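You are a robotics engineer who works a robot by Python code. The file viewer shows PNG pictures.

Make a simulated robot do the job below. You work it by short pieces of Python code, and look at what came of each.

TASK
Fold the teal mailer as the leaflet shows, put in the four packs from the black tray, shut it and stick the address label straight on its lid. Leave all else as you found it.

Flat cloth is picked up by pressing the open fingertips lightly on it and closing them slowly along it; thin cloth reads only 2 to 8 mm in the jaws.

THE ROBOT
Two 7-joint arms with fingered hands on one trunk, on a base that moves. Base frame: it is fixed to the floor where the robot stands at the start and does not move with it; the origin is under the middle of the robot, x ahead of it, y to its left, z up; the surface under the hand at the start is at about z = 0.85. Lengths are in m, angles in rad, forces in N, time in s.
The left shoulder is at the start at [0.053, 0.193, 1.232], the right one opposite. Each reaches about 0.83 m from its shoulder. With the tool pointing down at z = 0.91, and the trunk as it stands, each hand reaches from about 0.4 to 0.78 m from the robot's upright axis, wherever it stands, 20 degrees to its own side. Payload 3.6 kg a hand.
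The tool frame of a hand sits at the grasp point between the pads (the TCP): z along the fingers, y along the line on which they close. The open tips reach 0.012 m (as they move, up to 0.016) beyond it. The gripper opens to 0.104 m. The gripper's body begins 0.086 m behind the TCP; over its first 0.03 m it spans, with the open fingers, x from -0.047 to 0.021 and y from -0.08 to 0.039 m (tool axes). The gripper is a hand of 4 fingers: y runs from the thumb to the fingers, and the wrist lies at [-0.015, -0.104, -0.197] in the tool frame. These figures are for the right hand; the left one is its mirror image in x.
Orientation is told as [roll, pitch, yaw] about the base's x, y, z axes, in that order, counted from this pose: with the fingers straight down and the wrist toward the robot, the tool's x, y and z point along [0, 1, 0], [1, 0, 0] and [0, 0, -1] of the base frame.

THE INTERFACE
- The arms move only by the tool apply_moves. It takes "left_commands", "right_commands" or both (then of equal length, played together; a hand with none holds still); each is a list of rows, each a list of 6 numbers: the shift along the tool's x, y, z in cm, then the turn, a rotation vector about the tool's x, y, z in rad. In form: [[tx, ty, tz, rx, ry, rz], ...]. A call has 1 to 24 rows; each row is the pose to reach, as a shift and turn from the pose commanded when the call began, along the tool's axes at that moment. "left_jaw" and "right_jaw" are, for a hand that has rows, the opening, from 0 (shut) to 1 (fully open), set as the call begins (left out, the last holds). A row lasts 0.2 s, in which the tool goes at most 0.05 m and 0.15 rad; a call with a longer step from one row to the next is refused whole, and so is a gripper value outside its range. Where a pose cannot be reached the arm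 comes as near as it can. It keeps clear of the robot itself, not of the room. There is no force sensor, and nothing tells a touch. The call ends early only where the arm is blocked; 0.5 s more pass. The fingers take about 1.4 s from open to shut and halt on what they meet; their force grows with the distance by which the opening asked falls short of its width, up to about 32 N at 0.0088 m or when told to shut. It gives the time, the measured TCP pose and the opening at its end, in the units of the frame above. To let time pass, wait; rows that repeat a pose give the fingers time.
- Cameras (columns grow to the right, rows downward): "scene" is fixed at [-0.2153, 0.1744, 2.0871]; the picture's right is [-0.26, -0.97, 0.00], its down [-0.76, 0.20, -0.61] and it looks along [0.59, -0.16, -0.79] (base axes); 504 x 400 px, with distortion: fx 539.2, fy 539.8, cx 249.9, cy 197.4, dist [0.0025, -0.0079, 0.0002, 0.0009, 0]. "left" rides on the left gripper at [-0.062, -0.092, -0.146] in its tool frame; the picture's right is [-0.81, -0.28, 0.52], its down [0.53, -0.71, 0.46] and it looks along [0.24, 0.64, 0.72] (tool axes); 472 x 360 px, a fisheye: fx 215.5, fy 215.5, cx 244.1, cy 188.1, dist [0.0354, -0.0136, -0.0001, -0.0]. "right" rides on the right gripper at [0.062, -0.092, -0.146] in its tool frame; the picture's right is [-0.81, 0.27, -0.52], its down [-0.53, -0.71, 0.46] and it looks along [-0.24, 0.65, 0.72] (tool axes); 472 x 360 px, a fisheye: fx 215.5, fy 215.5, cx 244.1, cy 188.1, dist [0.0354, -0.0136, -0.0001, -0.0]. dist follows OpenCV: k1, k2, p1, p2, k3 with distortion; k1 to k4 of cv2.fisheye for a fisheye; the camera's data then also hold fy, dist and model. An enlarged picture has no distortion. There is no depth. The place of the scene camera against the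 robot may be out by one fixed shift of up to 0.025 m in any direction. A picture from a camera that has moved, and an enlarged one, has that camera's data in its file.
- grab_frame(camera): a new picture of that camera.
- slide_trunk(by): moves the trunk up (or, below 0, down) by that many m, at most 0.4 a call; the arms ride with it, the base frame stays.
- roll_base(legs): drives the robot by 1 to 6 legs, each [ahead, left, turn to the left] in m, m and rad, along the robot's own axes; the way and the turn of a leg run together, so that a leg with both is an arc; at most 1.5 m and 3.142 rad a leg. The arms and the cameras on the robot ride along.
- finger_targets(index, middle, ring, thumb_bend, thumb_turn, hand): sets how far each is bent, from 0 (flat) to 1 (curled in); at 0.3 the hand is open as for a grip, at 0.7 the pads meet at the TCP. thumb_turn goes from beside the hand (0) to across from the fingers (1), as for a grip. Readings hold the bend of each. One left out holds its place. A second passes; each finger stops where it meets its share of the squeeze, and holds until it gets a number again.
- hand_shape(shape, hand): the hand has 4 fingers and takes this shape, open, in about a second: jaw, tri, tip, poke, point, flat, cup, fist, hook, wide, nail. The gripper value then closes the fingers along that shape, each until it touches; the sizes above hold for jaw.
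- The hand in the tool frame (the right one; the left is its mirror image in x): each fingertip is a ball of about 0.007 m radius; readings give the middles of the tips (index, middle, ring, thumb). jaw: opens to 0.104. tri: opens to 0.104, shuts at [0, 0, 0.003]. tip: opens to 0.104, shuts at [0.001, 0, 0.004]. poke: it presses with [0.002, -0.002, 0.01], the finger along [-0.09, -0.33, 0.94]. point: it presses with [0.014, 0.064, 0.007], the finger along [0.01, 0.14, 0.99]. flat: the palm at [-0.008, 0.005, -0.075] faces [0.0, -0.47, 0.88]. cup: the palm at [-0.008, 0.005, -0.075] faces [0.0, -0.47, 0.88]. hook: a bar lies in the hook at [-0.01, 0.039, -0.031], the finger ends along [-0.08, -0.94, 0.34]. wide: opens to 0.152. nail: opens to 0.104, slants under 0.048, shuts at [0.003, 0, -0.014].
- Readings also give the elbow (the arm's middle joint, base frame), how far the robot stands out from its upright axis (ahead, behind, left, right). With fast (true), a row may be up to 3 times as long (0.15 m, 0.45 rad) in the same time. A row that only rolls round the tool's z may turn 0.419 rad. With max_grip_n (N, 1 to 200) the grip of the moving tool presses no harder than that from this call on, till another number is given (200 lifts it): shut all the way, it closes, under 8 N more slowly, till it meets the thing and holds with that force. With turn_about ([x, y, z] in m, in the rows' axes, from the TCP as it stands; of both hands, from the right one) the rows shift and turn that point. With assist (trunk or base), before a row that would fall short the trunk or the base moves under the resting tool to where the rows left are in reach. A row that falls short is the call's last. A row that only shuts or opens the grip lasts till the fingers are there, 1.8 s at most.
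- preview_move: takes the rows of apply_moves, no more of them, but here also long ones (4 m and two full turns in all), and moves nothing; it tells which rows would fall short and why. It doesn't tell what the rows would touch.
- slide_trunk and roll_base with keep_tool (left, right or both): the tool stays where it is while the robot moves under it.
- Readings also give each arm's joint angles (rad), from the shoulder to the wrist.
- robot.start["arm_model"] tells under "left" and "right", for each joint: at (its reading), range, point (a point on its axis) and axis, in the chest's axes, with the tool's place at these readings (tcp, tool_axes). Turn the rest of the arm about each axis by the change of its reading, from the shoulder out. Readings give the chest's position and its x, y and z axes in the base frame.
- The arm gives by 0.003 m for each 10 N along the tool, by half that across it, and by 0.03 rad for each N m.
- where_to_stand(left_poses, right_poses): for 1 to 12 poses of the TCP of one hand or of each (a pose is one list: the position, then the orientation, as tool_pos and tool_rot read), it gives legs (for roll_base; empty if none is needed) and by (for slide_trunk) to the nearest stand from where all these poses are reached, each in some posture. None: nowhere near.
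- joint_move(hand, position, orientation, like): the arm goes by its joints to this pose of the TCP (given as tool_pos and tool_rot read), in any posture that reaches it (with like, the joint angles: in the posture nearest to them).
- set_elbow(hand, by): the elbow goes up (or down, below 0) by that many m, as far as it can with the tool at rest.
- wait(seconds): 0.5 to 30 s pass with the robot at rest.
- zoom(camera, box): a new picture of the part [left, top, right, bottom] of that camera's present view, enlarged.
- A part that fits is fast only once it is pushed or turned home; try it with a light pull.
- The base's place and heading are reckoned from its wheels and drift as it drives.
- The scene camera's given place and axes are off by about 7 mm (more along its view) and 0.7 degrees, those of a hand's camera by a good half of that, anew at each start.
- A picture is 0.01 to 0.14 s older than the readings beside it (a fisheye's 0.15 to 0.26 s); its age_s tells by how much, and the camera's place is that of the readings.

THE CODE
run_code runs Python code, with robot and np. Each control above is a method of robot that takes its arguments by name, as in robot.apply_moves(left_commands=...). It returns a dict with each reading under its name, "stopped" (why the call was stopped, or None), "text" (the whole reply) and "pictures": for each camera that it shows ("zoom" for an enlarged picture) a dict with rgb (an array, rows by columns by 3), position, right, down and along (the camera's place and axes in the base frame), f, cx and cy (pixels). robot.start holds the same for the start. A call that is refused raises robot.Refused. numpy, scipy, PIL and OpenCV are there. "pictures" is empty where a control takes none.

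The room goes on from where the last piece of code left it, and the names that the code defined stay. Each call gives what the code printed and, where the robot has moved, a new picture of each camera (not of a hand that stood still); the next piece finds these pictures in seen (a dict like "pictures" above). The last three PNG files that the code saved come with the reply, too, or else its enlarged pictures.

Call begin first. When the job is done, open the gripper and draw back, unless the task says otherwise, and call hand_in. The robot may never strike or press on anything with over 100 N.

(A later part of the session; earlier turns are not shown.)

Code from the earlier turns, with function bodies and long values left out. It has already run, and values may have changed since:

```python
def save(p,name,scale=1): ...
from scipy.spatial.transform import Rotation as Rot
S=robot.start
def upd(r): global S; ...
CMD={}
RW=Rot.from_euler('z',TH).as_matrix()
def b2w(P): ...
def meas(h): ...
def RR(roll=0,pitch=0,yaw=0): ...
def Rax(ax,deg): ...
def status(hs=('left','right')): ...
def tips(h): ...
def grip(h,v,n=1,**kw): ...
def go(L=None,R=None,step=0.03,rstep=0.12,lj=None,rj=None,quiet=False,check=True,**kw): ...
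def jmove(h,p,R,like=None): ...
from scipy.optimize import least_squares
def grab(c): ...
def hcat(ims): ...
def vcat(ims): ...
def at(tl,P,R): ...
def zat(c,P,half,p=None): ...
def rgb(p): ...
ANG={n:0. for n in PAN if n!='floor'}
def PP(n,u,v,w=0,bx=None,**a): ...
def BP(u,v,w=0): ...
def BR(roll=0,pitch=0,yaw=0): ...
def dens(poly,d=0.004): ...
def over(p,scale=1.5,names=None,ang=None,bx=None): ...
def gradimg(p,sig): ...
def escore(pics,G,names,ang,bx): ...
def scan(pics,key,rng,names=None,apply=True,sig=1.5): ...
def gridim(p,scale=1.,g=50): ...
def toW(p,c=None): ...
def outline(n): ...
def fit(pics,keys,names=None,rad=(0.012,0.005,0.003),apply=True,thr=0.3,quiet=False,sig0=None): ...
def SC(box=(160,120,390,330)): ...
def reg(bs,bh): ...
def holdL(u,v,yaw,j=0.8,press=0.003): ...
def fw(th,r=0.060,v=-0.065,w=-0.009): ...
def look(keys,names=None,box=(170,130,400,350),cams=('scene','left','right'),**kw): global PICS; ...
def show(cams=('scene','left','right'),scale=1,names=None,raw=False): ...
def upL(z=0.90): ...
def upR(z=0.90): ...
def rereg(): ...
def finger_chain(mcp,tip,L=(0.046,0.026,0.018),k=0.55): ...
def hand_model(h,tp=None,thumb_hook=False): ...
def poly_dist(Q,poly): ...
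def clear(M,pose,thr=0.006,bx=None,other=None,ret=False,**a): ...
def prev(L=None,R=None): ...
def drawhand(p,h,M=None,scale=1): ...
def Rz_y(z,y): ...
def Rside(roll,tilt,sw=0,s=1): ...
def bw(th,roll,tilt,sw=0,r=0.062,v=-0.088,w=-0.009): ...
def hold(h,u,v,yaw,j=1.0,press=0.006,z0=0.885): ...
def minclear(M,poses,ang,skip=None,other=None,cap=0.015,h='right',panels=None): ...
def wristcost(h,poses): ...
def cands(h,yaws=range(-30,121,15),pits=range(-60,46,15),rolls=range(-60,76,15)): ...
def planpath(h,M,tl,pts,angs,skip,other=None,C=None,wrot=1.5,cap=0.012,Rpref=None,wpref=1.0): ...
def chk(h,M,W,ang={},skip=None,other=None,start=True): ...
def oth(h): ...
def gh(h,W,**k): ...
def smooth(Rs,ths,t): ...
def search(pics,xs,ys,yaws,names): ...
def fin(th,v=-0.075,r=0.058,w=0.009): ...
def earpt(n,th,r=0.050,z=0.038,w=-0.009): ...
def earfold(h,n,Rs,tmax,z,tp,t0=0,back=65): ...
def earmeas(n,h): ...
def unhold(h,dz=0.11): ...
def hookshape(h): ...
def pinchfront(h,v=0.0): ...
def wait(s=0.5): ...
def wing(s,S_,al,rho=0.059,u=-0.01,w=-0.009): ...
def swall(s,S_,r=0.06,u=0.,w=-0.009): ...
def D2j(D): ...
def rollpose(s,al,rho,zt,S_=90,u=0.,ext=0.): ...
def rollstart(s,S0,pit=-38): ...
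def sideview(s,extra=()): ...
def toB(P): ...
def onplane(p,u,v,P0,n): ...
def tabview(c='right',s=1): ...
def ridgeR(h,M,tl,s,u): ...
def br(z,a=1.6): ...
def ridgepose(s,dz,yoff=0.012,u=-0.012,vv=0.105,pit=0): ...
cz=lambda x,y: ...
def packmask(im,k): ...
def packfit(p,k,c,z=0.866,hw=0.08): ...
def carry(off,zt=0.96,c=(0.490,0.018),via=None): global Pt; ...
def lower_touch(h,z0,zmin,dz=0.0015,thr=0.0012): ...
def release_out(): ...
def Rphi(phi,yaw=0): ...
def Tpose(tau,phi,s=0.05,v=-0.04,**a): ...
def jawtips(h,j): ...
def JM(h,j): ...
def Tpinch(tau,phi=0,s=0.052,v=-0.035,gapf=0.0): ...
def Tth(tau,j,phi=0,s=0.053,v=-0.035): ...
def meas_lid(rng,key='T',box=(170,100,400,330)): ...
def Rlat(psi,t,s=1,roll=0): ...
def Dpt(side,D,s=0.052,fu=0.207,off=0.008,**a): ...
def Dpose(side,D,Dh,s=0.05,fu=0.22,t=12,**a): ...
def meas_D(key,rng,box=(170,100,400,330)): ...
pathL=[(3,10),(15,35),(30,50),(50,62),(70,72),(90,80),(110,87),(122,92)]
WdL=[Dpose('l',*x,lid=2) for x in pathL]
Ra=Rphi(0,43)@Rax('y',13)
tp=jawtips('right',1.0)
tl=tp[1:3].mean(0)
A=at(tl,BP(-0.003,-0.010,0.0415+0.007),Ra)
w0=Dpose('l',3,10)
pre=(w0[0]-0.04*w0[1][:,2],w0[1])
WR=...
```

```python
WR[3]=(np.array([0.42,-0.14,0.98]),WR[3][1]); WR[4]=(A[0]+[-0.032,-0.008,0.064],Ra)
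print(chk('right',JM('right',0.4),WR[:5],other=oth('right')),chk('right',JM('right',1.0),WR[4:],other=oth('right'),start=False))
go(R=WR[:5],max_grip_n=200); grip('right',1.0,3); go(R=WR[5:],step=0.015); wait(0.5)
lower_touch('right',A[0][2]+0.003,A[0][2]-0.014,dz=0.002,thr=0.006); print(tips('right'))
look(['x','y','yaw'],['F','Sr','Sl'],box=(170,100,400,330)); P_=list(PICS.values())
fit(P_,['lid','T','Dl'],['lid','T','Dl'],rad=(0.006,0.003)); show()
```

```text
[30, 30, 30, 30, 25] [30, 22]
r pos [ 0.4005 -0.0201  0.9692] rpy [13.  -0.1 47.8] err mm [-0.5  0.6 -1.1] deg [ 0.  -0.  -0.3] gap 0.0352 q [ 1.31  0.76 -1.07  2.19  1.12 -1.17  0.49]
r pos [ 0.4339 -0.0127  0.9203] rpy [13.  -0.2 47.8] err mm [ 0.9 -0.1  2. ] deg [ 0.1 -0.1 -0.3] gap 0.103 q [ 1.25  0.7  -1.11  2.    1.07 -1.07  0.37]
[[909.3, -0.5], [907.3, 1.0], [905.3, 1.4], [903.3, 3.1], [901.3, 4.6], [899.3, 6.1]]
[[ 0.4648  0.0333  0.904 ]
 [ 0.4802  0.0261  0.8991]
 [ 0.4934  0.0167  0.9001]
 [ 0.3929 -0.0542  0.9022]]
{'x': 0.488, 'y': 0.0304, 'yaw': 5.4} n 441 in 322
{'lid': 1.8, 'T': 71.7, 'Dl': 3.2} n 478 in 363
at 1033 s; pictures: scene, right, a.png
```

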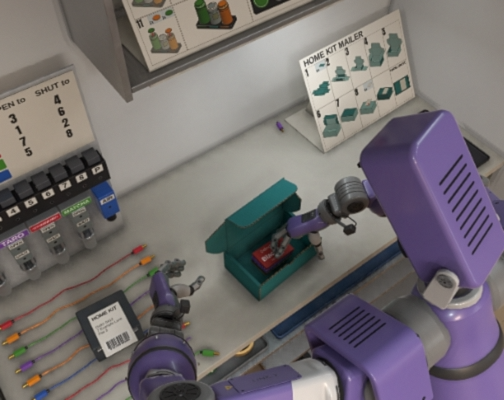

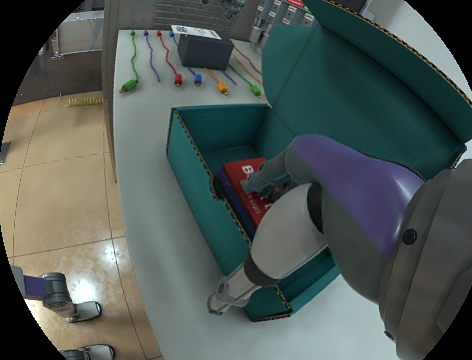

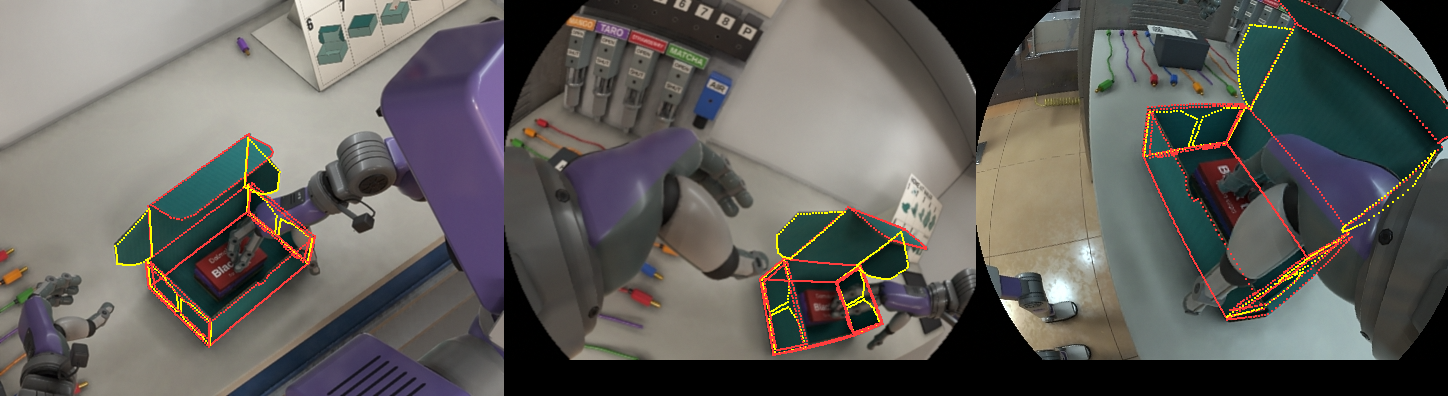

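```python
WdL=[Dpose('l',*x,lid=2) for x in pathL]
w0=Dpose('l',3,10); pre=(w0[0]-0.04*w0[1][:,2],w0[1])
print([clear(JM('left',0),w,-0.005,other=oth('left'),Dl=x[0]) for w,x in zip(WdL,pathL)])
go(L=[pre],lj=0.4,step=0.02); go(L=[w0],step=0.012); grip('left',0.0,1,max_grip_n=25); wait(0.5); print(S['left_fingertips'])
go(L=WdL[1:4],step=0.004,rstep=0.05); print(S['left_fingertips'])
meas_D('Dl',np.arange(30,70,1.0))
```

```text
['', '', '', '', '', '', 'other:cam/wrist:7', 'other:cam/wrist:-20']
l pos [0.5303 0.2237 1.014 ] rpy [-78.1  -0.8  15.2] err mm [0.  1.  0.8] deg [-0.1  0.3 -0.1] gap 0.0408 q [-0.78  2.02  0.36  1.81  1.47  0.71  1.48]
l pos [0.5397 0.1862 1.0064] rpy [-78.   -0.8  15.2] err mm [-1.   1.3  1.5] deg [-0.   0.3 -0.1] gap 0.0408 q [-0.89  2.1   0.45  1.83  1.64  0.72  1.33]
[[-0.0045, 0.0036, 0.0025], [0.0089, 0.0038, 0.0039], [0.0279, 0.0035, 0.001], [0.0003, -0.0087, 0.002]]
PREVIEW 0 20 [('left hand would fall short', 'row 20 (row 20: joint 1, 5 at its end (1 is at the shoulder); short by 0.005 m and 0.052 rad; another posture of the arm reaches the last pose; with assist the robot looks for a place from which the rows are in reach)')]
Traceback (most recent call last):
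  File "code188", line 5, in <module>
    go(L=WdL[1:4],step=0.004,rstep=0.05); print(S['left_fingertips'])
    ~~^^^^^^^^^^^^^^^^^^^^^^^^^^^^^^^^^^
  File "code14", line 11, in go
    if bad: print('PREVIEW',i,n,bad); raise Stop('preview')
                                      ^^^^^^^^^^^^^^^^^^^^^
Stop: preview
at 1039 s; pictures: scene, left
```

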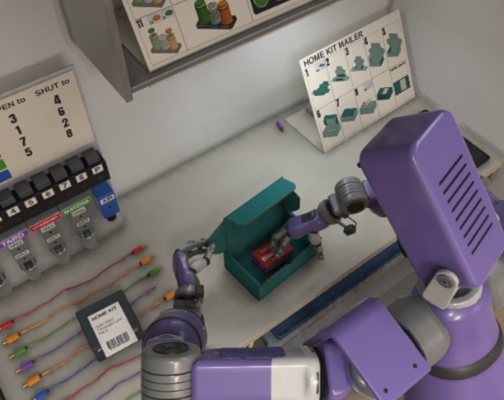

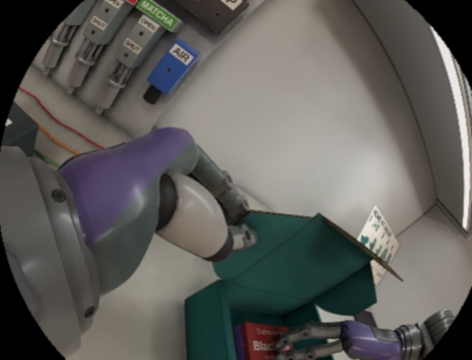

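```python
grip('left',0.3,2)
r_=upd(robot.set_elbow(hand='left',by=-0.30)); print(r_['stopped']); status(['left']); print(b2w(np.array(S['left_elbow'])))
for t in (0,6,12,25):
    print(t,[clear(JM('left',0),Dpose('l',D,Dh,t=t,lid=2),-0.005,other=oth('left'),Dl=D) for D,Dh in [(110,80),(120,82),(120,90)]])
```

```text
None
l pos [0.5397 0.1871 1.0069] rpy [-78.   -1.1  15.3] err mm [-1.1  2.1  2. ] deg [ 0.   0.1 -0. ] gap 0.0312 q [-1.13  1.96  0.82  1.83  1.51  0.52  1.33]
[0.2004 0.4697 1.214 ]
0 ['', '', 'other:cam/wrist:16']
6 ['', 'other:cam/wrist:26', 'other:cam/wrist:0']
12 ['', 'other:cam/wrist:18', 'other:cam/wrist:-11']
25 ['', 'other:cam/wrist:22', 'other:cam/wrist:-5']
at 1042 s; pictures: scene, left
```

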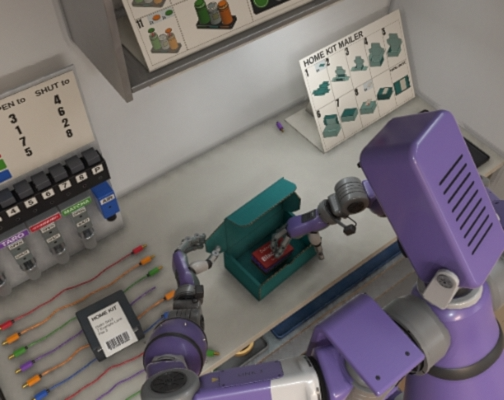

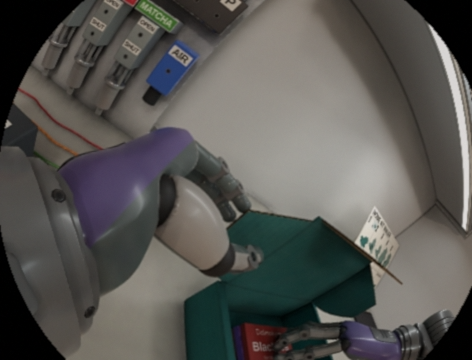

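```python
p,R=CMD['left']
go(L=[(p-0.04*R[:,2],R),(np.array([0.50,0.30,1.07]),Rlat(10,25,s=-1))],step=0.02)
def fk(h,q):
    m=robot.start['arm_model'][h]; R=np.eye(3); t=np.zeros(3); pts=[]
    for a0,p,ax,qq in zip(m['at'],m['point'],m['axis'],q):
        p=np.array(p); ax=np.array(ax); pts.append(R@p+t); Ri=Rot.from_rotvec(ax/np.linalg.norm(ax)*(qq-a0)).as_matrix(); t=R@(p-Ri@p)+t; R=R@Ri
    C=np.array(S['chest axes']).T; c=np.array(S['chest position'])
    f=lambda x: b2w(C@x+c)
    return f(R@np.array(m['tcp'])+t), RW.T@C@R@np.array(m['tool_axes']).T, np.array([f(x) for x in pts])
q0=np.array(S['left_joint angles']); print(fk('left',q0)[0], meas('left')[0], np.round(fk('left',q0)[1]-meas('left')[1],2))
def ik(h,p,R,q,w=0.01):
    rg=np.array(robot.start['arm_model'][h]['range']); q=np.clip(q,rg[:,0]+1e-3,rg[:,1]-1e-3)
    def rs(x):
        a,b,_=fk(h,x); return np.r_[(a-p)*10,Rot.from_matrix(b.T@R).as_rotvec()*2,(x-q)*w]
    o=least_squares(rs,q,bounds=(rg[:,0],rg[:,1])); return o.x,np.linalg.norm(o.fun[:6])
q1,e=ik('left',*CMD['left'],np.array([0.6,0.7,0.0,1.85,1.48,-0.99,0.59])); print(q1,e)
for t in np.linspace(0,1,9):
    a,b,pts=fk('left',q0+(q1-q0)*t); print(a.round(3),'elb',pts[3].round(2),'wr',pts[6].round(2))
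```

```text
l pos [0.5    0.3005 1.0723] rpy [-65.1   0.2  15.4] err mm [-0.   0.5  2.3] deg [-0.1  0.1 -0.1] gap 0.0312 q [ 0.27  1.8  -0.34  1.9   0.56  0.34  2.26]
[0.5011 0.3011 1.0714] [0.5    0.3005 1.0723] [[-0. -0.  0.]
 [-0.  0.  0.]
 [-0.  0.  0.]]
[ 0.3947  0.7859  0.4204  1.9047  1.5485 -1.0694  0.6608] 3.0065566020428713e-05
[0.501 0.301 1.071] elb [0.1  0.5  1.28] wr [0.39 0.42 1.12]
[0.534 0.311 1.083] elb [0.1  0.5  1.25] wr [0.41 0.42 1.13]
[0.556 0.325 1.09 ] elb [0.09 0.5  1.21] wr [0.42 0.41 1.13]
[0.568 0.336 1.09 ] elb [0.09 0.5  1.17] wr [0.42 0.41 1.13]
[0.57  0.343 1.085] elb [0.09 0.49 1.14] wr [0.42 0.42 1.13]
[0.564 0.341 1.078] elb [0.09 0.48 1.1 ] wr [0.42 0.42 1.13]
[0.549 0.332 1.072] elb [0.09 0.46 1.07] wr [0.42 0.42 1.13]
[0.528 0.317 1.069] elb [0.09 0.44 1.04] wr [0.41 0.42 1.13]
[0.5  0.3  1.07] elb [0.09 0.42 1.01] wr [0.39 0.42 1.12]
at 1044 s; pictures: scene, left
```

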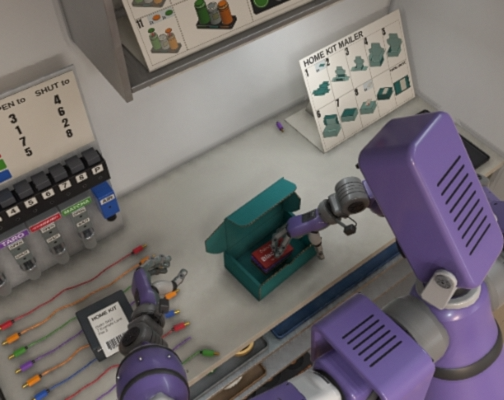

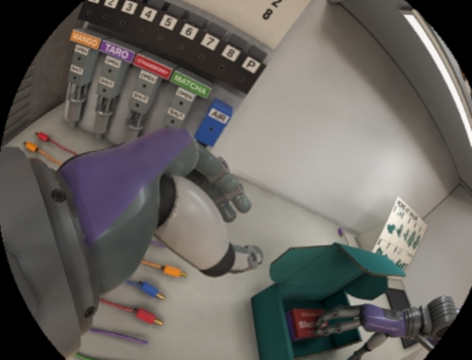

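```python
jmove('left',*CMD['left'],like=q1); print(b2w(np.array(S['left_elbow'])))
pathL=[(3,10),(15,35),(30,50),(50,62),(70,72),(90,80),(105,84),(120,87)]
WdL=[Dpose('l',*x,lid=2,t=5) for x in pathL]
w0=Dpose('l',3,10,t=5); pre=(w0[0]-0.04*w0[1][:,2],w0[1])
print([clear(JM('left',0),w,-0.005,other=oth('left'),Dl=x[0]) for w,x in zip(WdL,pathL)], chk('left',JM('left',0.4),[pre,w0],other=oth('left'))); prev([pre]+WdL,None)
go(L=[pre],lj=0.4,step=0.02); go(L=[w0],step=0.012); grip('left',0.0,1,max_grip_n=25); wait(0.5); print(S['left_fingertips'])
go(L=WdL[1:4],step=0.004,rstep=0.05); print(S['left_fingertips'])
meas_D('Dl',np.arange(30,70,1.0))
```

```text
Traceback (most recent call last):
  File "code191", line 1, in <module>
    jmove('left',*CMD['left'],like=q1); print(b2w(np.array(S['left_elbow'])))
    ~~~~~^^^^^^^^^^^^^^^^^^^^^^^^^^^^^
  File "code14", line 29, in jmove
    r=upd(robot.joint_move(**a)); CMD[h]=(np.array(p,float),R); status([h]); print(r['stopped'])
          ~~~~~~~~~~~~~~~~^^^^^
Refused: it found no way there; nothing moved
at 1044 s; pictures: scene
```

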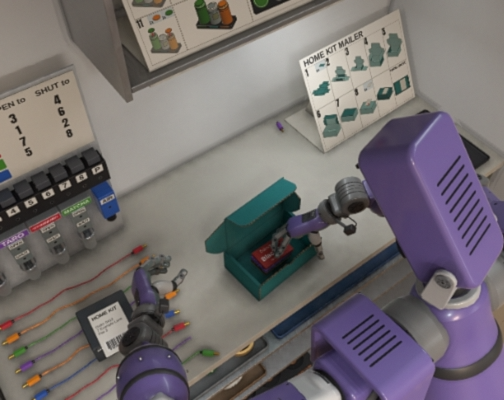

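```python
r_=upd(robot.set_elbow(hand='left',by=-0.27)); print(r_['stopped'], [l for l in r_['text'].split('\n') if 'elbow' in l]); status(['left']); print(b2w(np.array(S['left_elbow'])))
```

```text
None ['left_elbow: [-0.0498, 0.2156, 1.2292]', 'right_elbow: [0.4387, -0.5422, 1.0622]']
l pos [0.5    0.3016 1.0739] rpy [-65.3  -0.1  15.5] err mm [-0.   1.6  3.9] deg [-0.2 -0.2  0.1] gap 0.0312 q [ 1.24  1.63 -1.16  1.9  -0.23  0.3   2.94]
[0.0816 0.5048 1.2292]
at 1047 s; pictures: scene, left
```

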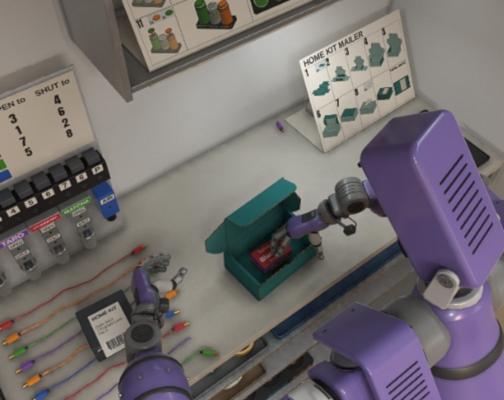

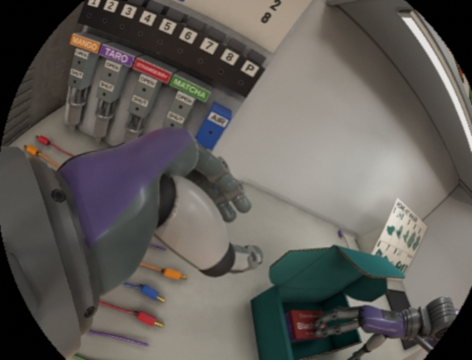

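```python
q0=np.array(S['left_joint angles'])
def simj(h,q0,q1):
    out=[fk(h,q0+(q1-q0)*t) for t in np.linspace(0,1,13)]
    c=minclear(hand_model(h),[(a,b) for a,b,_ in out],{},None,oth(h),0.1,h)
    print(np.round([a for a,_,_ in out][::2],2).tolist(),'clear',np.round(c.min(),3)); return c.min()
for p,R,ql in [(np.array([0.48,0.32,1.08]),Rlat(15,40,s=-1),[0.9,1.0,-0.4,2.0,1.4,-1.0,0.4]),(np.array([0.45,0.32,1.06]),RR(0,0,-40),[1.06,1.31,-0.6,2.23,1.37,-1.12,0.14])]:
    q1,e=ik('left',p,R,np.array(ql)); print(q1,e)
    if simj('left',q0,q1)>0.03:
        try: jmove('left',p,R,like=q1); break
        except robot.Refused as ex: print(ex)
print(b2w(np.array(S['left_elbow'])))
```

```text
[ 0.3707  0.8638  0.4938  2.0564  1.3178 -1.2265  0.8298] 8.593866102182521e-05
[[0.5, 0.3, 1.07], [0.56, 0.28, 1.13], [0.59, 0.28, 1.16], [0.6, 0.29, 1.16], [0.59, 0.31, 1.14], [0.55, 0.31, 1.11], [0.48, 0.32, 1.08]] clear 0.1
l pos [0.4795 0.3201 1.0808] rpy [-50.   -0.3  20.6] err mm [-0.5  0.1  0.8] deg [ 0.2 -0.3  0.2] gap 0.0312 q [-0.17  1.28  0.64  2.06  1.53 -0.71  0.92]
None
[0.0458 0.4961 1.1535]
at 1050 s; pictures: scene, left
```

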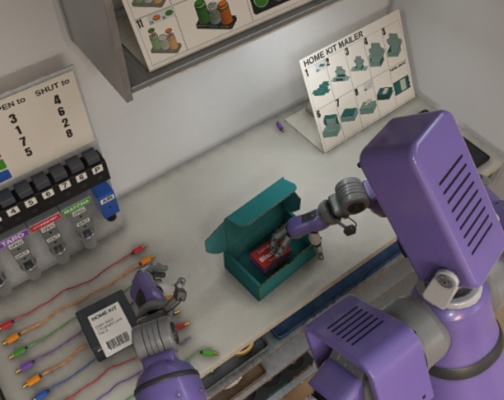

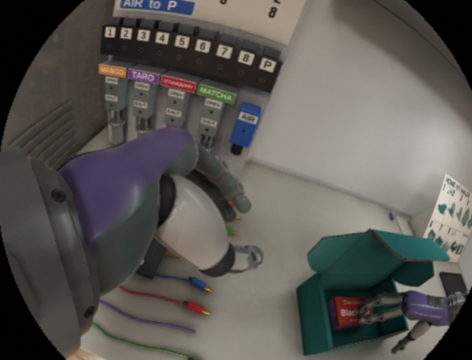

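```python
r_=upd(robot.set_elbow(hand='left',by=-0.14)); status(['left']); print(b2w(np.array(S['left_elbow'])))
pathL=[(3,10),(15,35),(30,50),(50,62),(70,72),(90,80),(105,84),(120,87)]
WdL=[Dpose('l',*x,lid=2,t=5) for x in pathL]
w0=Dpose('l',3,10,t=5); pre=(w0[0]-0.04*w0[1][:,2],w0[1])
print([clear(JM('left',0),w,-0.005,other=oth('left'),Dl=x[0]) for w,x in zip(WdL,pathL)], chk('left',JM('left',0.4),[pre,w0],other=oth('left'))); prev([pre]+WdL,None)
go(L=[pre],lj=0.4,step=0.02); print(b2w(np.array(S['left_elbow']))); prev([w0]+WdL,None)
```

```text
l pos [0.4798 0.3203 1.0809] rpy [-50.   -0.3  20.6] err mm [-0.2  0.3  0.9] deg [ 0.1 -0.3  0.2] gap 0.0312 q [ 0.43  0.78  0.51  2.06  1.27 -1.31  0.8 ]
[0.1019 0.4198 1.0162]
['', '', '', '', '', '', '', 'other:cam/wrist:11'] [27, 18]
reach ok
l pos [0.5319 0.2238 1.0082] rpy [-85.   -0.5  15.2] err mm [1.8 0.4 0.2] deg [-0.  -0.2 -0.2] gap 0.0402 q [ 0.46  0.32  0.36  1.74  1.55 -1.02  0.4 ]
[0.1115 0.2991 0.9357]
reach ok
at 1053 s; pictures: scene, left
```

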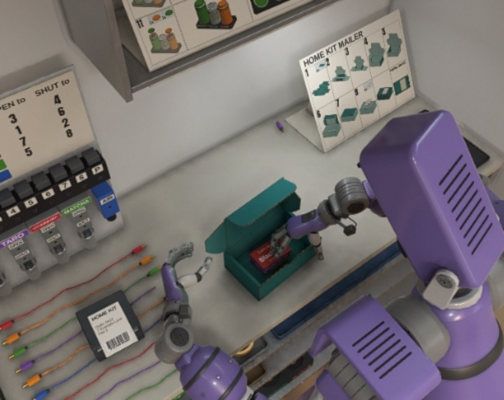

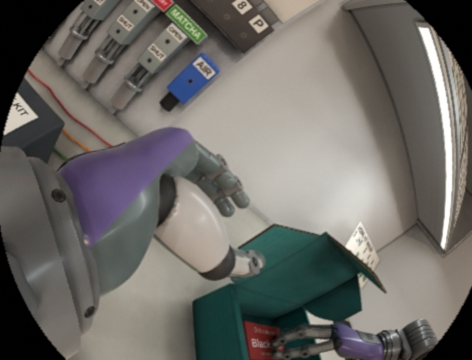

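```python
go(L=[w0],step=0.012); grip('left',0.0,1,max_grip_n=25); wait(0.5); print(S['left_fingertips'])
go(L=WdL[1:4],step=0.004,rstep=0.05); print(S['left_fingertips'],b2w(np.array(S['left_elbow'])))
go(L=WdL[4:6],step=0.004,rstep=0.05); print(S['left_fingertips'],b2w(np.array(S['left_elbow'])))
meas_D('Dl',np.arange(60,105,1.0))
```

```text
l pos [0.5415 0.1839 1.0043] rpy [-84.9  -0.4  15.3] err mm [ 0.8 -1.  -0.2] deg [ 0.1 -0.1 -0.1] gap 0.0402 q [ 0.48  0.27  0.28  1.77  1.46 -0.96  0.43]
[[-0.0095, 0.0041, 0.0028], [0.0128, 0.0039, 0.0041], [0.0265, 0.0047, 0.0003], [-0.0005, -0.007, 0.0026]]
l pos [0.504  0.1618 1.0049] rpy [-85.1  -1.3  67.6] err mm [-0.3 -0.   0.4] deg [ 0.3 -0.2  0.2] gap 0.0002 q [ 0.56  0.74 -0.86  2.23  2.26  1.32 -0.22]
[[-0.0021, 0.0058, 0.0031], [0.0116, 0.0052, 0.0046], [0.0272, 0.0061, 0.0], [-0.0004, -0.0071, 0.0033]] [0.1217 0.3815 0.9894]
l pos [0.494  0.1289 1.0042] rpy [-85.    0.6  85.6] err mm [-1.5  1.2 -0.3] deg [ 0.3 -0.   0.2] gap 0.0002 q [ 0.6   0.36 -0.92  2.09  2.03  1.65 -0.37]
[[-0.0019, 0.0042, 0.0029], [0.0109, 0.0048, 0.0043], [0.0272, 0.0043, -0.0017], [0.0001, -0.0082, 0.002]] [0.1409 0.2804 0.9387]
{'x': 0.4875, 'y': 0.0306, 'yaw': 5.2} n 349 in 231
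{'lid': 2.7, 'T': 72.0} n 343 in 258
Dl 88.0 score 225 med 187
at 1066 s; pictures: scene, left, a.png
```

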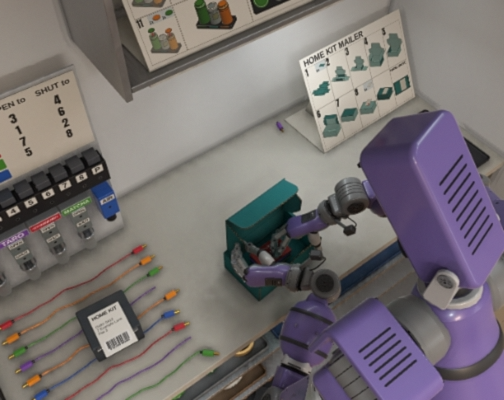

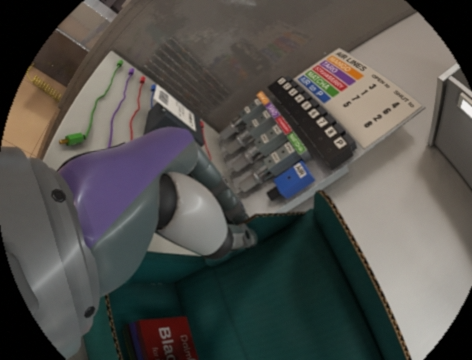

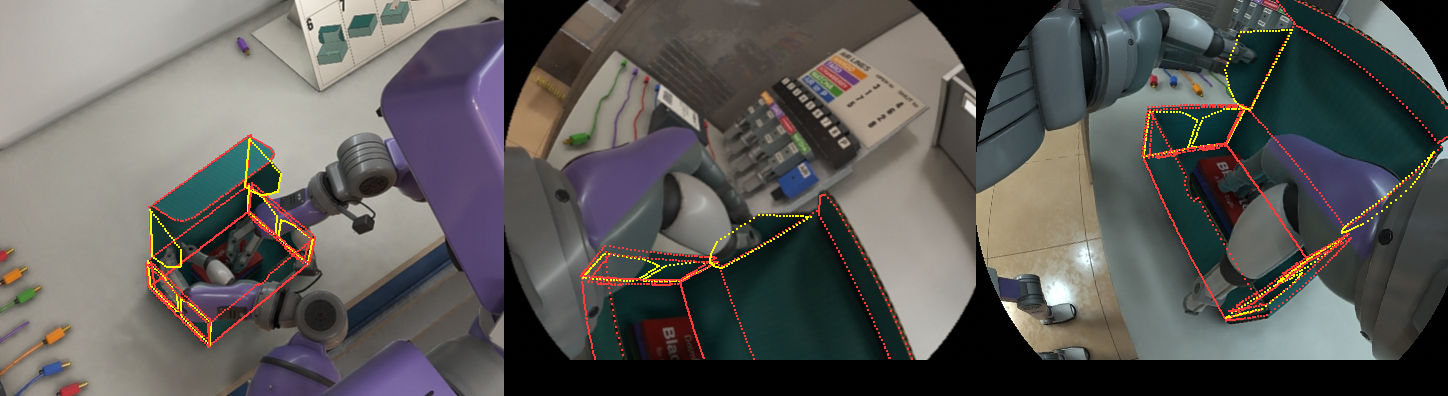

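```python
W2=[Dpose('l',105,82,lid=2,t=3),Dpose('l',120,85,lid=2,t=2)]
print([clear(JM('left',0),w,-0.005,other=oth('left')) for w in W2])
go(L=W2,step=0.004,rstep=0.05,max_grip_n=10); wait(5); print(S['left_fingertips'])
meas_D('Dl',np.arange(95,135,1.0))
```

```text
['Dl/idxT:-7 Dl/midT:-7 Dl/ringT:-6', 'Dl/idxM:-8 Dl/midM:-9 Dl/ringM:-7 other:cam/wrist:26']
l pos [0.504  0.1054 1.0023] rpy [-87.9   1.   91. ] err mm [-0.3  2.2 -2. ] deg [0.2 0.3 0.8] gap 0.0002 q [ 0.64  0.22 -0.94  1.94  1.92  1.7  -0.32]
[[-0.0056, 0.006, 0.0041], [0.0104, 0.0071, 0.0056], [0.0278, 0.0056, -0.001], [-0.0016, -0.0087, 0.003]]
{'x': 0.4893, 'y': 0.0269, 'yaw': 2.7} n 305 in 216
{'lid': 3.2, 'T': 72.3} n 324 in 236
Dl 113.0 score 215 med 168
at 1073 s; pictures: scene, left, a.png
```

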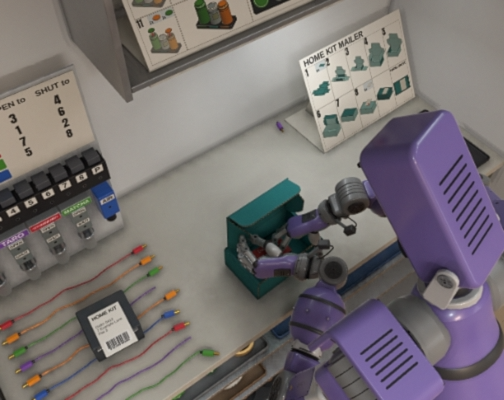

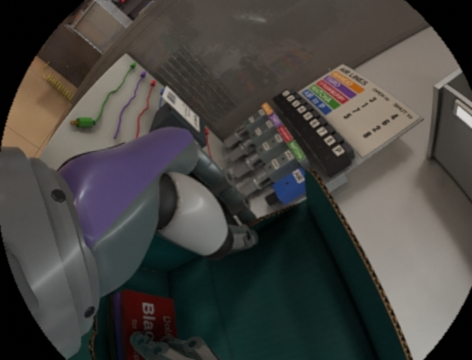

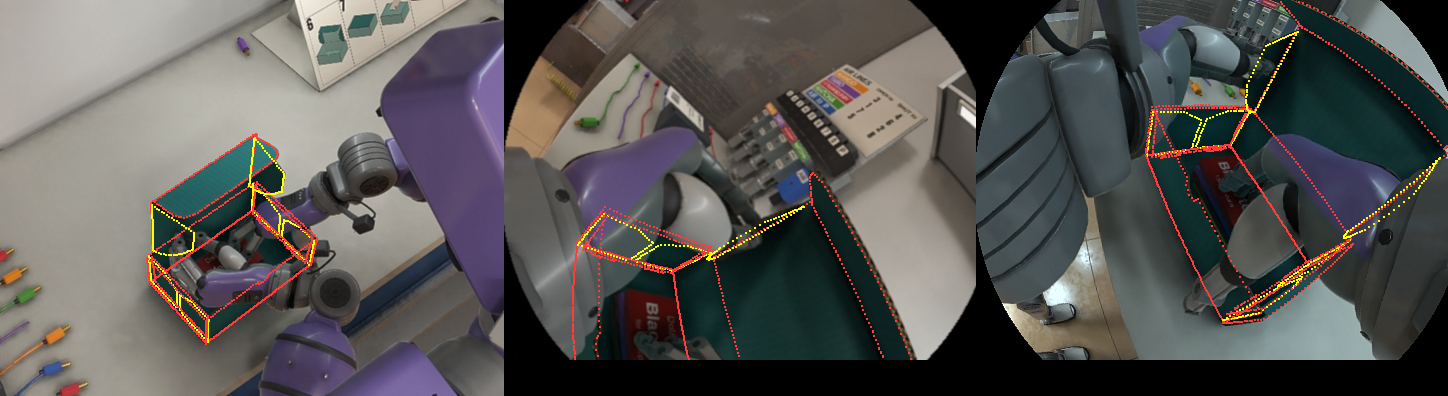

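```python
wait(20)
go(L=[Dpose('l',104,82,lid=2,t=3),Dpose('l',91,79,lid=2,t=5)],step=0.005,rstep=0.05,quiet=True)
grip('left',0.35,3); wait(0.5)
p,R=CMD['left']; go(L=[(p-0.035*R[:,2],R),(p-0.04*R[:,2]+[0.0,0.05,0.01],Rax('z',-15)@R)],step=0.012); wait(1.0)
meas_D('Dl',np.arange(60,115,1.0)); fit(list(PICS.values()),['lid','T','Dl','Dr'],['lid','T','Dl','Dr'],rad=(0.004,0.003))
```

```text
l pos [0.4618 0.1793 1.0161] rpy [-85.3   1.2  66.9] err mm [-0.2  0.7 -1.9] deg [-0.2 -0.2  0.1] gap 0.0328 q [ 0.44  0.85 -0.83  2.39  2.26  1.36 -0.18]
{'x': 0.4888, 'y': 0.0272, 'yaw': 2.5} n 400 in 256
{'lid': 1.9, 'T': 72.0} n 359 in 254
Dl 86.0 score 289 med 228
{'lid': 1.9, 'T': 72.0, 'Dl': 86.6, 'Dr': 88.7} n 523 in 387
at 1100 s; pictures: scene, left, a.png
```

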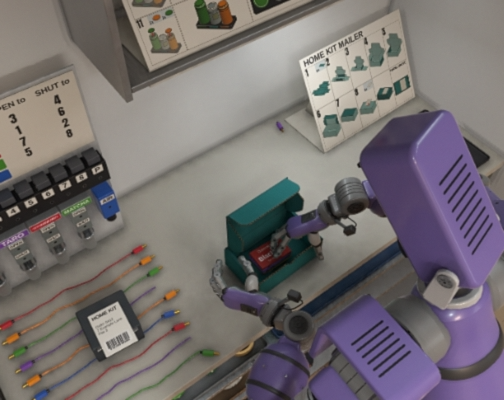

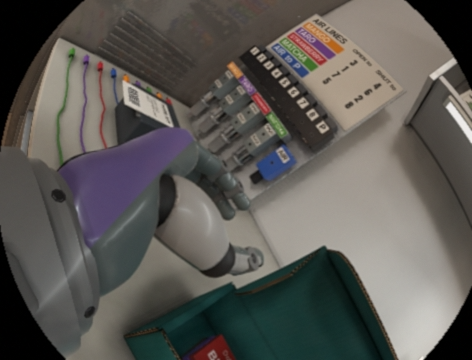

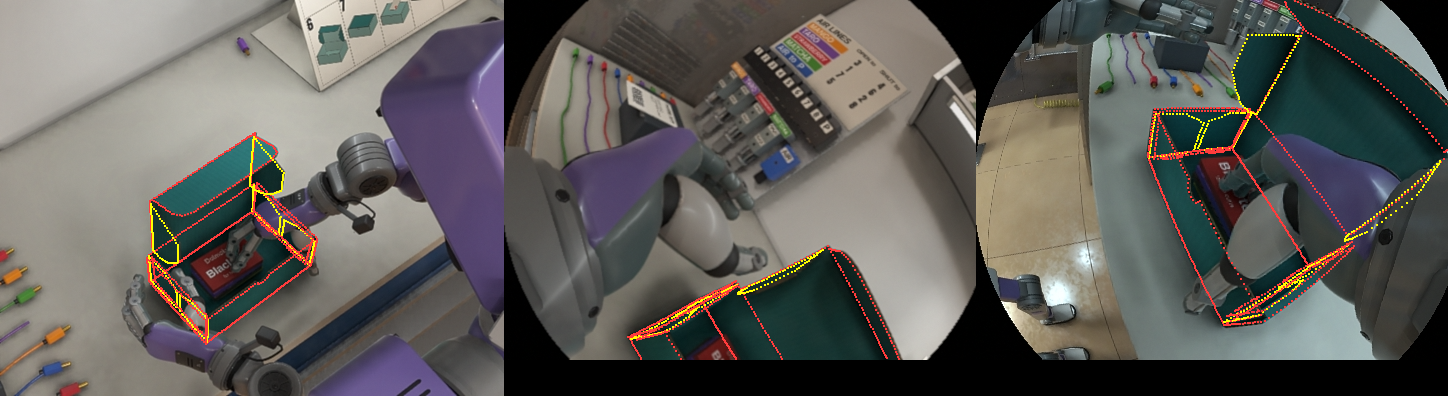

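```python
p,R=CMD['left']
go(L=[(np.array([0.49,0.26,1.04]),Rax('z',-20)@R),(np.array([0.51,0.31,1.08]),Rax('z',-30)@R)],step=0.025)
q0=np.array(S['left_joint angles'])
for p,R,ql in [(np.array([0.50,0.31,1.07]),RR(0,0,-70),[1.1,1.0,-0.7,2.0,1.3,-1.2,-0.3]),(np.array([0.48,0.32,1.08]),Rlat(15,40,s=-1),[0.9,1.0,-0.4,2.0,1.4,-1.0,0.4])]:
    q1,e=ik('left',p,R,np.array(ql)); print(q1,e)
    if simj('left',q0,q1)>0.03:
        try: jmove('left',p,R,like=q1); break
        except robot.Refused as ex: print(ex)
print(b2w(np.array(S['left_elbow'])))
```

```text
l pos [0.5106 0.3109 1.0795] rpy [-85.1   0.7  36.6] err mm [ 0.6  0.9 -0.5] deg [ 0.1 -0.3 -0.2] gap 0.0328 q [ 0.35  1.68 -0.57  2.06  1.84  0.56  1.14]
[ 1.3336  1.0413 -0.516   1.5285  1.7338 -1.6209 -0.8375] 9.095847919096962e-05
[[0.51, 0.31, 1.08], [0.53, 0.3, 1.05], [0.54, 0.3, 1.03], [0.54, 0.3, 1.03], [0.53, 0.3, 1.03], [0.52, 0.3, 1.04], [0.5, 0.31, 1.07]] clear 0.077
l pos [0.4996 0.3102 1.0697] rpy [  0.1  -0.1 -70.2] err mm [-0.4  0.2 -0.3] deg [-0.1 -0.1 -0.2] gap 0.033 q [ 1.32  1.03 -0.5   1.53  1.73 -1.63 -0.84]
None
[0.2188 0.4512 1.1454]
at 1105 s; pictures: scene, left
```

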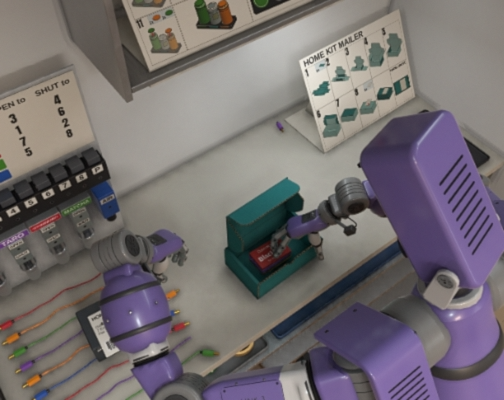

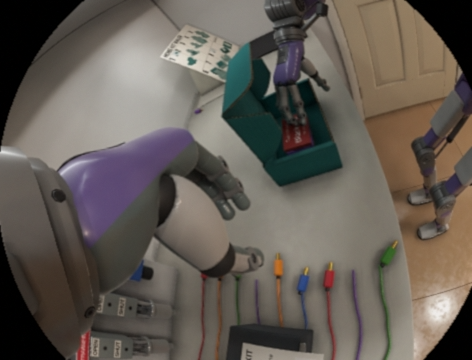

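```python
p,R=CMD['right']
Wp=[(p+[0,0,0.018],R),(A[0]+[-0.008,0,0.04],Ra),(A[0]+[-0.032,-0.008,0.064],Ra)]
print(chk('right',JM('right',1.0),Wp,other=oth('right')))
go(R=Wp[:1],step=0.008,quiet=True); go(R=Wp[1:],step=0.02,quiet=True); grip('right',0.26,4)
Wp=[(np.array([0.41,0.02,1.02]),Rphi(0,15)),(np.array([0.44,0.04,1.11]),Rphi(5,0)),(np.array([0.53,0.04,1.11]),Rphi(0,0))]
print(chk('right',JM('right',0.26),Wp,other=oth('right'))); prev(None,Wp)
go(R=Wp); wait(0.6)
look(['x','y','yaw'],['F','Sr','Sl'],box=(170,100,400,330)); fit(list(PICS.values()),['B','lid','T','Dl','Dr'],['B','lid','T','Dl','Dr'],rad=(0.005,0.003)); show(); print(S['right_fingertips'])
jc=0.26
def Cth(th,T,phi,s=0.02,v=0.004,j=None): return at(jawtips('right',jc if j is None else j)[3],PP('T',0.2698+s,v,-0.0085,T=T,lid=th),Rphi(phi))
for th,T,phi in [(2,72,0),(10,78,0),(20,82,0),(30,84,0),(40,84,0),(48,84,5),(56,83,12),(65,82,20),(74,82,28)]:
    w=Cth(th,T,phi); print(th,w[0],clear(JM('right',jc),w,0.008,T=T,lid=th))
```

```text
[20, 22, 30]
[30, 25, 23]
reach ok
r pos [0.5297 0.0404 1.1125] rpy [-0.1  0.   2.3] err mm [-0.3  0.4  2.5] deg [-0.1 -0.  -0.2] gap 0.0248 q [ 1.98  0.27 -1.35  1.73  0.99 -1.66  1.32]
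{'x': 0.49, 'y': 0.026, 'yaw': 2.4} n 489 in 332
{'B': 88.8, 'lid': 1.1, 'T': 71.5, 'Dl': 86.1, 'Dr': 89.2} n 773 in 446
[[0.0054, 0.0202, 0.0035], [-0.0108, 0.0203, 0.0037], [-0.0267, 0.0219, 0.0008], [-0.0005, -0.0218, 0.0027]]
2 [0.5615 0.033  1.0707] T/thT:-1
10 [0.5405 0.0321 1.0648] T/thT:0
20 [0.5168 0.0311 1.0543] T/thT:0
30 [0.4956 0.0302 1.0407] T/thT:0
40 [0.4771 0.0294 1.0243] lid/idxT:5 lid/midT:5 T/thT:-1
48 [0.4642 0.0289 1.0109] lid/idxT:4 lid/midT:3 lid/ringT:7 T/thT:0
56 [0.4531 0.0284 0.9969] lid/idxT:3 lid/midT:3 lid/ringT:7 T/thT:0
65 [0.4429 0.028  0.9794] lid/idxT:3 lid/midT:3 lid/ringT:6 T/thT:0
74 [0.4359 0.0277 0.9604] lid/idxT:2 lid/midT:2 lid/ringT:6 T/thT:0
at 1113 s; pictures: scene, right, a.png
```

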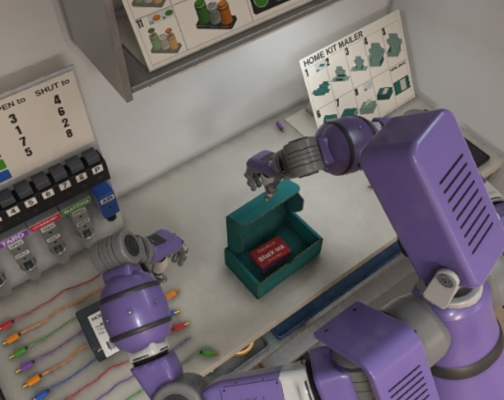

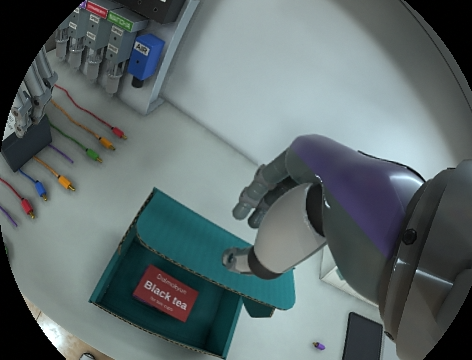

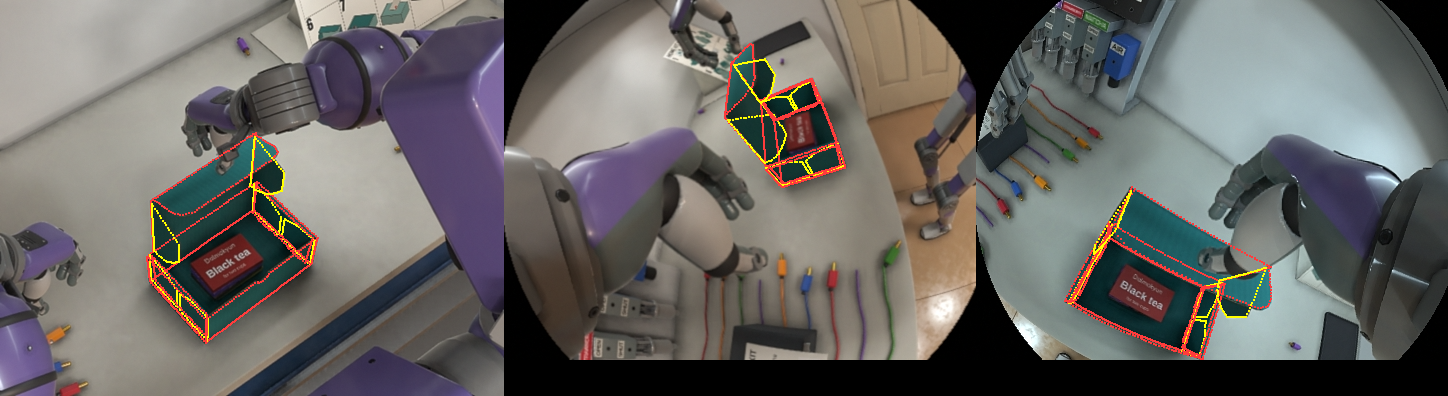

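```python
dz=np.array([0,0,-0.0015])
def sh(w,d): return (w[0]+d,w[1])
w=Cth(1,72,0); go(R=[sh(w,[0,0,0.012])],step=0.015,quiet=True)
go(R=[sh(Cth(*x),dz) for x in [(1,72,0),(3,80,0),(10,82,0),(20,83,0),(30,84,0),(40,84,0)]],step=0.006); wait(0.5)
ANG['lid']=38; ANG['T']=84
def meas_all(rad=(0.012,0.006,0.003),keys=('lid','T','Dl','Dr')):
    look(['x','y','yaw'],['F','Sr','Sl'],box=(190,140,380,330)); fit(list(PICS.values()),list(keys),['lid','T','Dl','Dr'],rad=rad); show()
meas_all()
```

```text
r pos [0.4778 0.0299 1.0251] rpy [-0.1  0.   2.3] err mm [0.6 0.5 2.3] deg [-0.1 -0.  -0.1] gap 0.026 q [ 1.84  0.35 -1.47  1.99  0.84 -1.66  1.52]
{'x': 0.489, 'y': 0.0264, 'yaw': 2.3} n 514 in 272
{'lid': 38.9, 'T': 87.7, 'Dl': 88.2, 'Dr': 80.6} n 417 in 149
at 1120 s; pictures: scene, right, a.png
```

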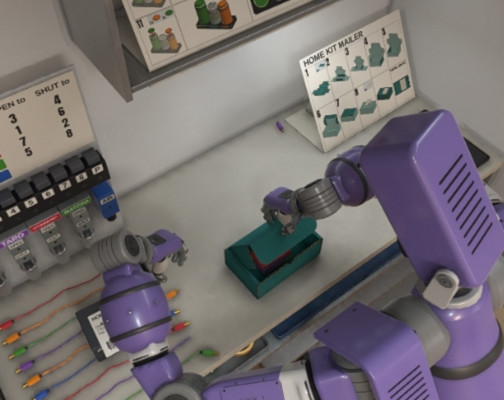

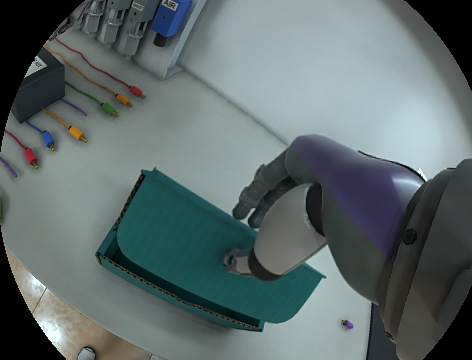

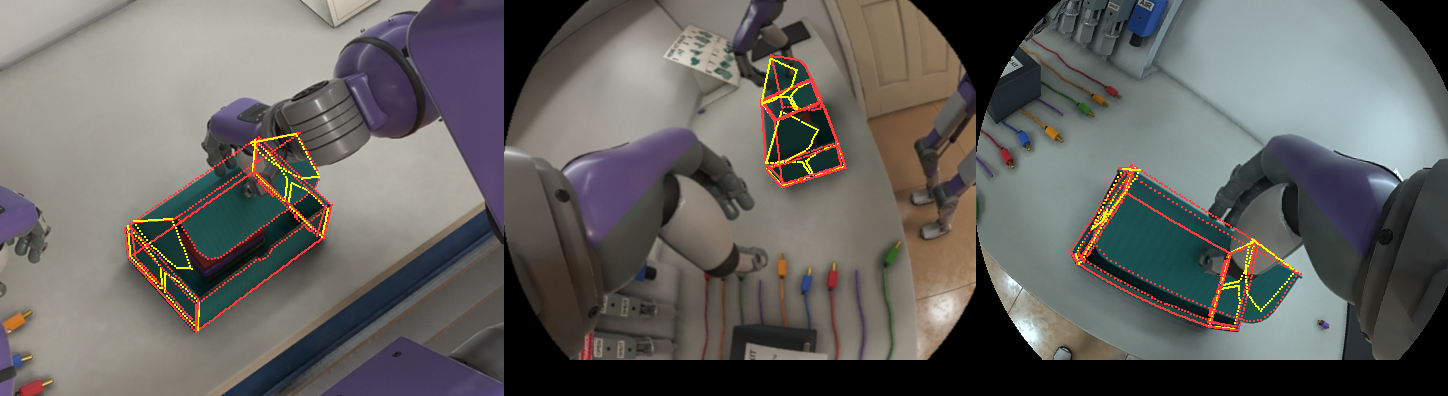

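```python
ANG['Dr']=89; ANG['Dl']=88
scan(list(PICS.values()),'T',np.arange(80,110,1.0))
a=zat('scene',BP(0.03,0.1,0.08),28); b=zat('scene',BP(0.0,-0.1,0.08),28); c_=zat('left',BP(0.0,0.08,0.08),45); d=zat('right',BP(0.0,0.1,0.08),60)
save(vcat([hcat([rgb(a),rgb(b)]),hcat([rgb(c_),rgb(d)])]),'a.png')
```

```text
T 86.0 score 381 med 280
at 1120 s; pictures: a.png
```

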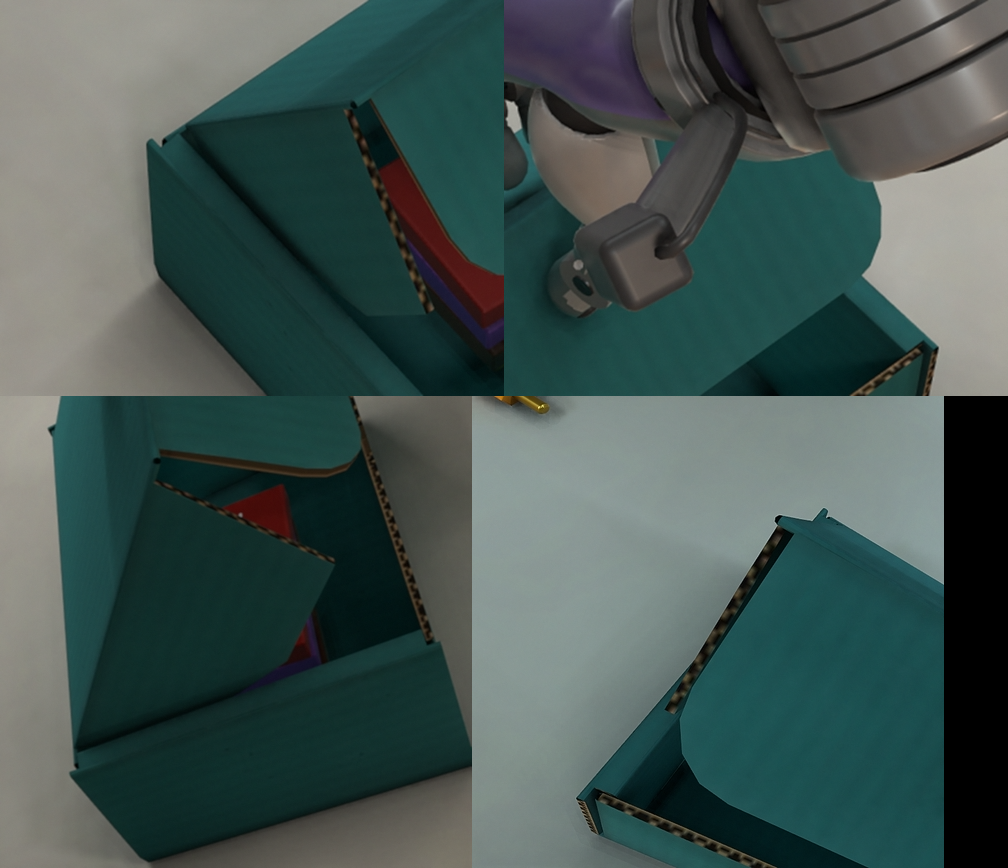

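```python
for x in [(48,85,3),(56,84,10),(64,83,18),(72,82,26)]:
    go(R=[sh(Cth(*x),dz)],step=0.006,rstep=0.05)
wait(0.5); ANG['lid']=70; ANG['T']=82
meas_all(keys=('lid','T')); print(S['right_fingertips'])
```

```text
r pos [0.4632 0.0308 1.0101] rpy [ 0.1 -2.8  2.6] err mm [-0.3  1.4  1.8] deg [0.  0.3 0.3] gap 0.025 q [ 1.81  0.36 -1.51  2.07  0.76 -1.68  1.59]
r pos [0.4515 0.031  0.9966] rpy [  0.1 -10.2   2.5] err mm [-0.9  2.1  2.3] deg [ 0.1 -0.2  0.2] gap 0.0281 q [ 1.78  0.36 -1.61  2.17  0.57 -1.72  1.7 ]
r pos [0.443  0.0298 0.9819] rpy [  0.1 -18.1   2.1] err mm [-0.3  1.3  2.6] deg [ 0.1 -0.1 -0.1] gap 0.0266 q [ 1.74  0.33 -1.73  2.23  0.35 -1.8   1.79]
r pos [0.4356 0.0298 0.964 ] rpy [  0.2 -26.1   2.3] err mm [-0.6  1.5  0.9] deg [ 0.2 -0.1  0.1] gap 0.0284 q [ 1.71  0.3  -1.87  2.25  0.12 -1.86  1.88]
{'x': 0.4909, 'y': 0.0259, 'yaw': 1.7} n 381 in 238
{'lid': 70.1, 'T': 82.8} n 415 in 153
[[0.0058, 0.0204, 0.0045], [-0.0108, 0.0203, 0.0037], [-0.0267, 0.0219, 0.0008], [0.0001, -0.022, 0.0025]]
at 1125 s; pictures: scene, right, a.png
```

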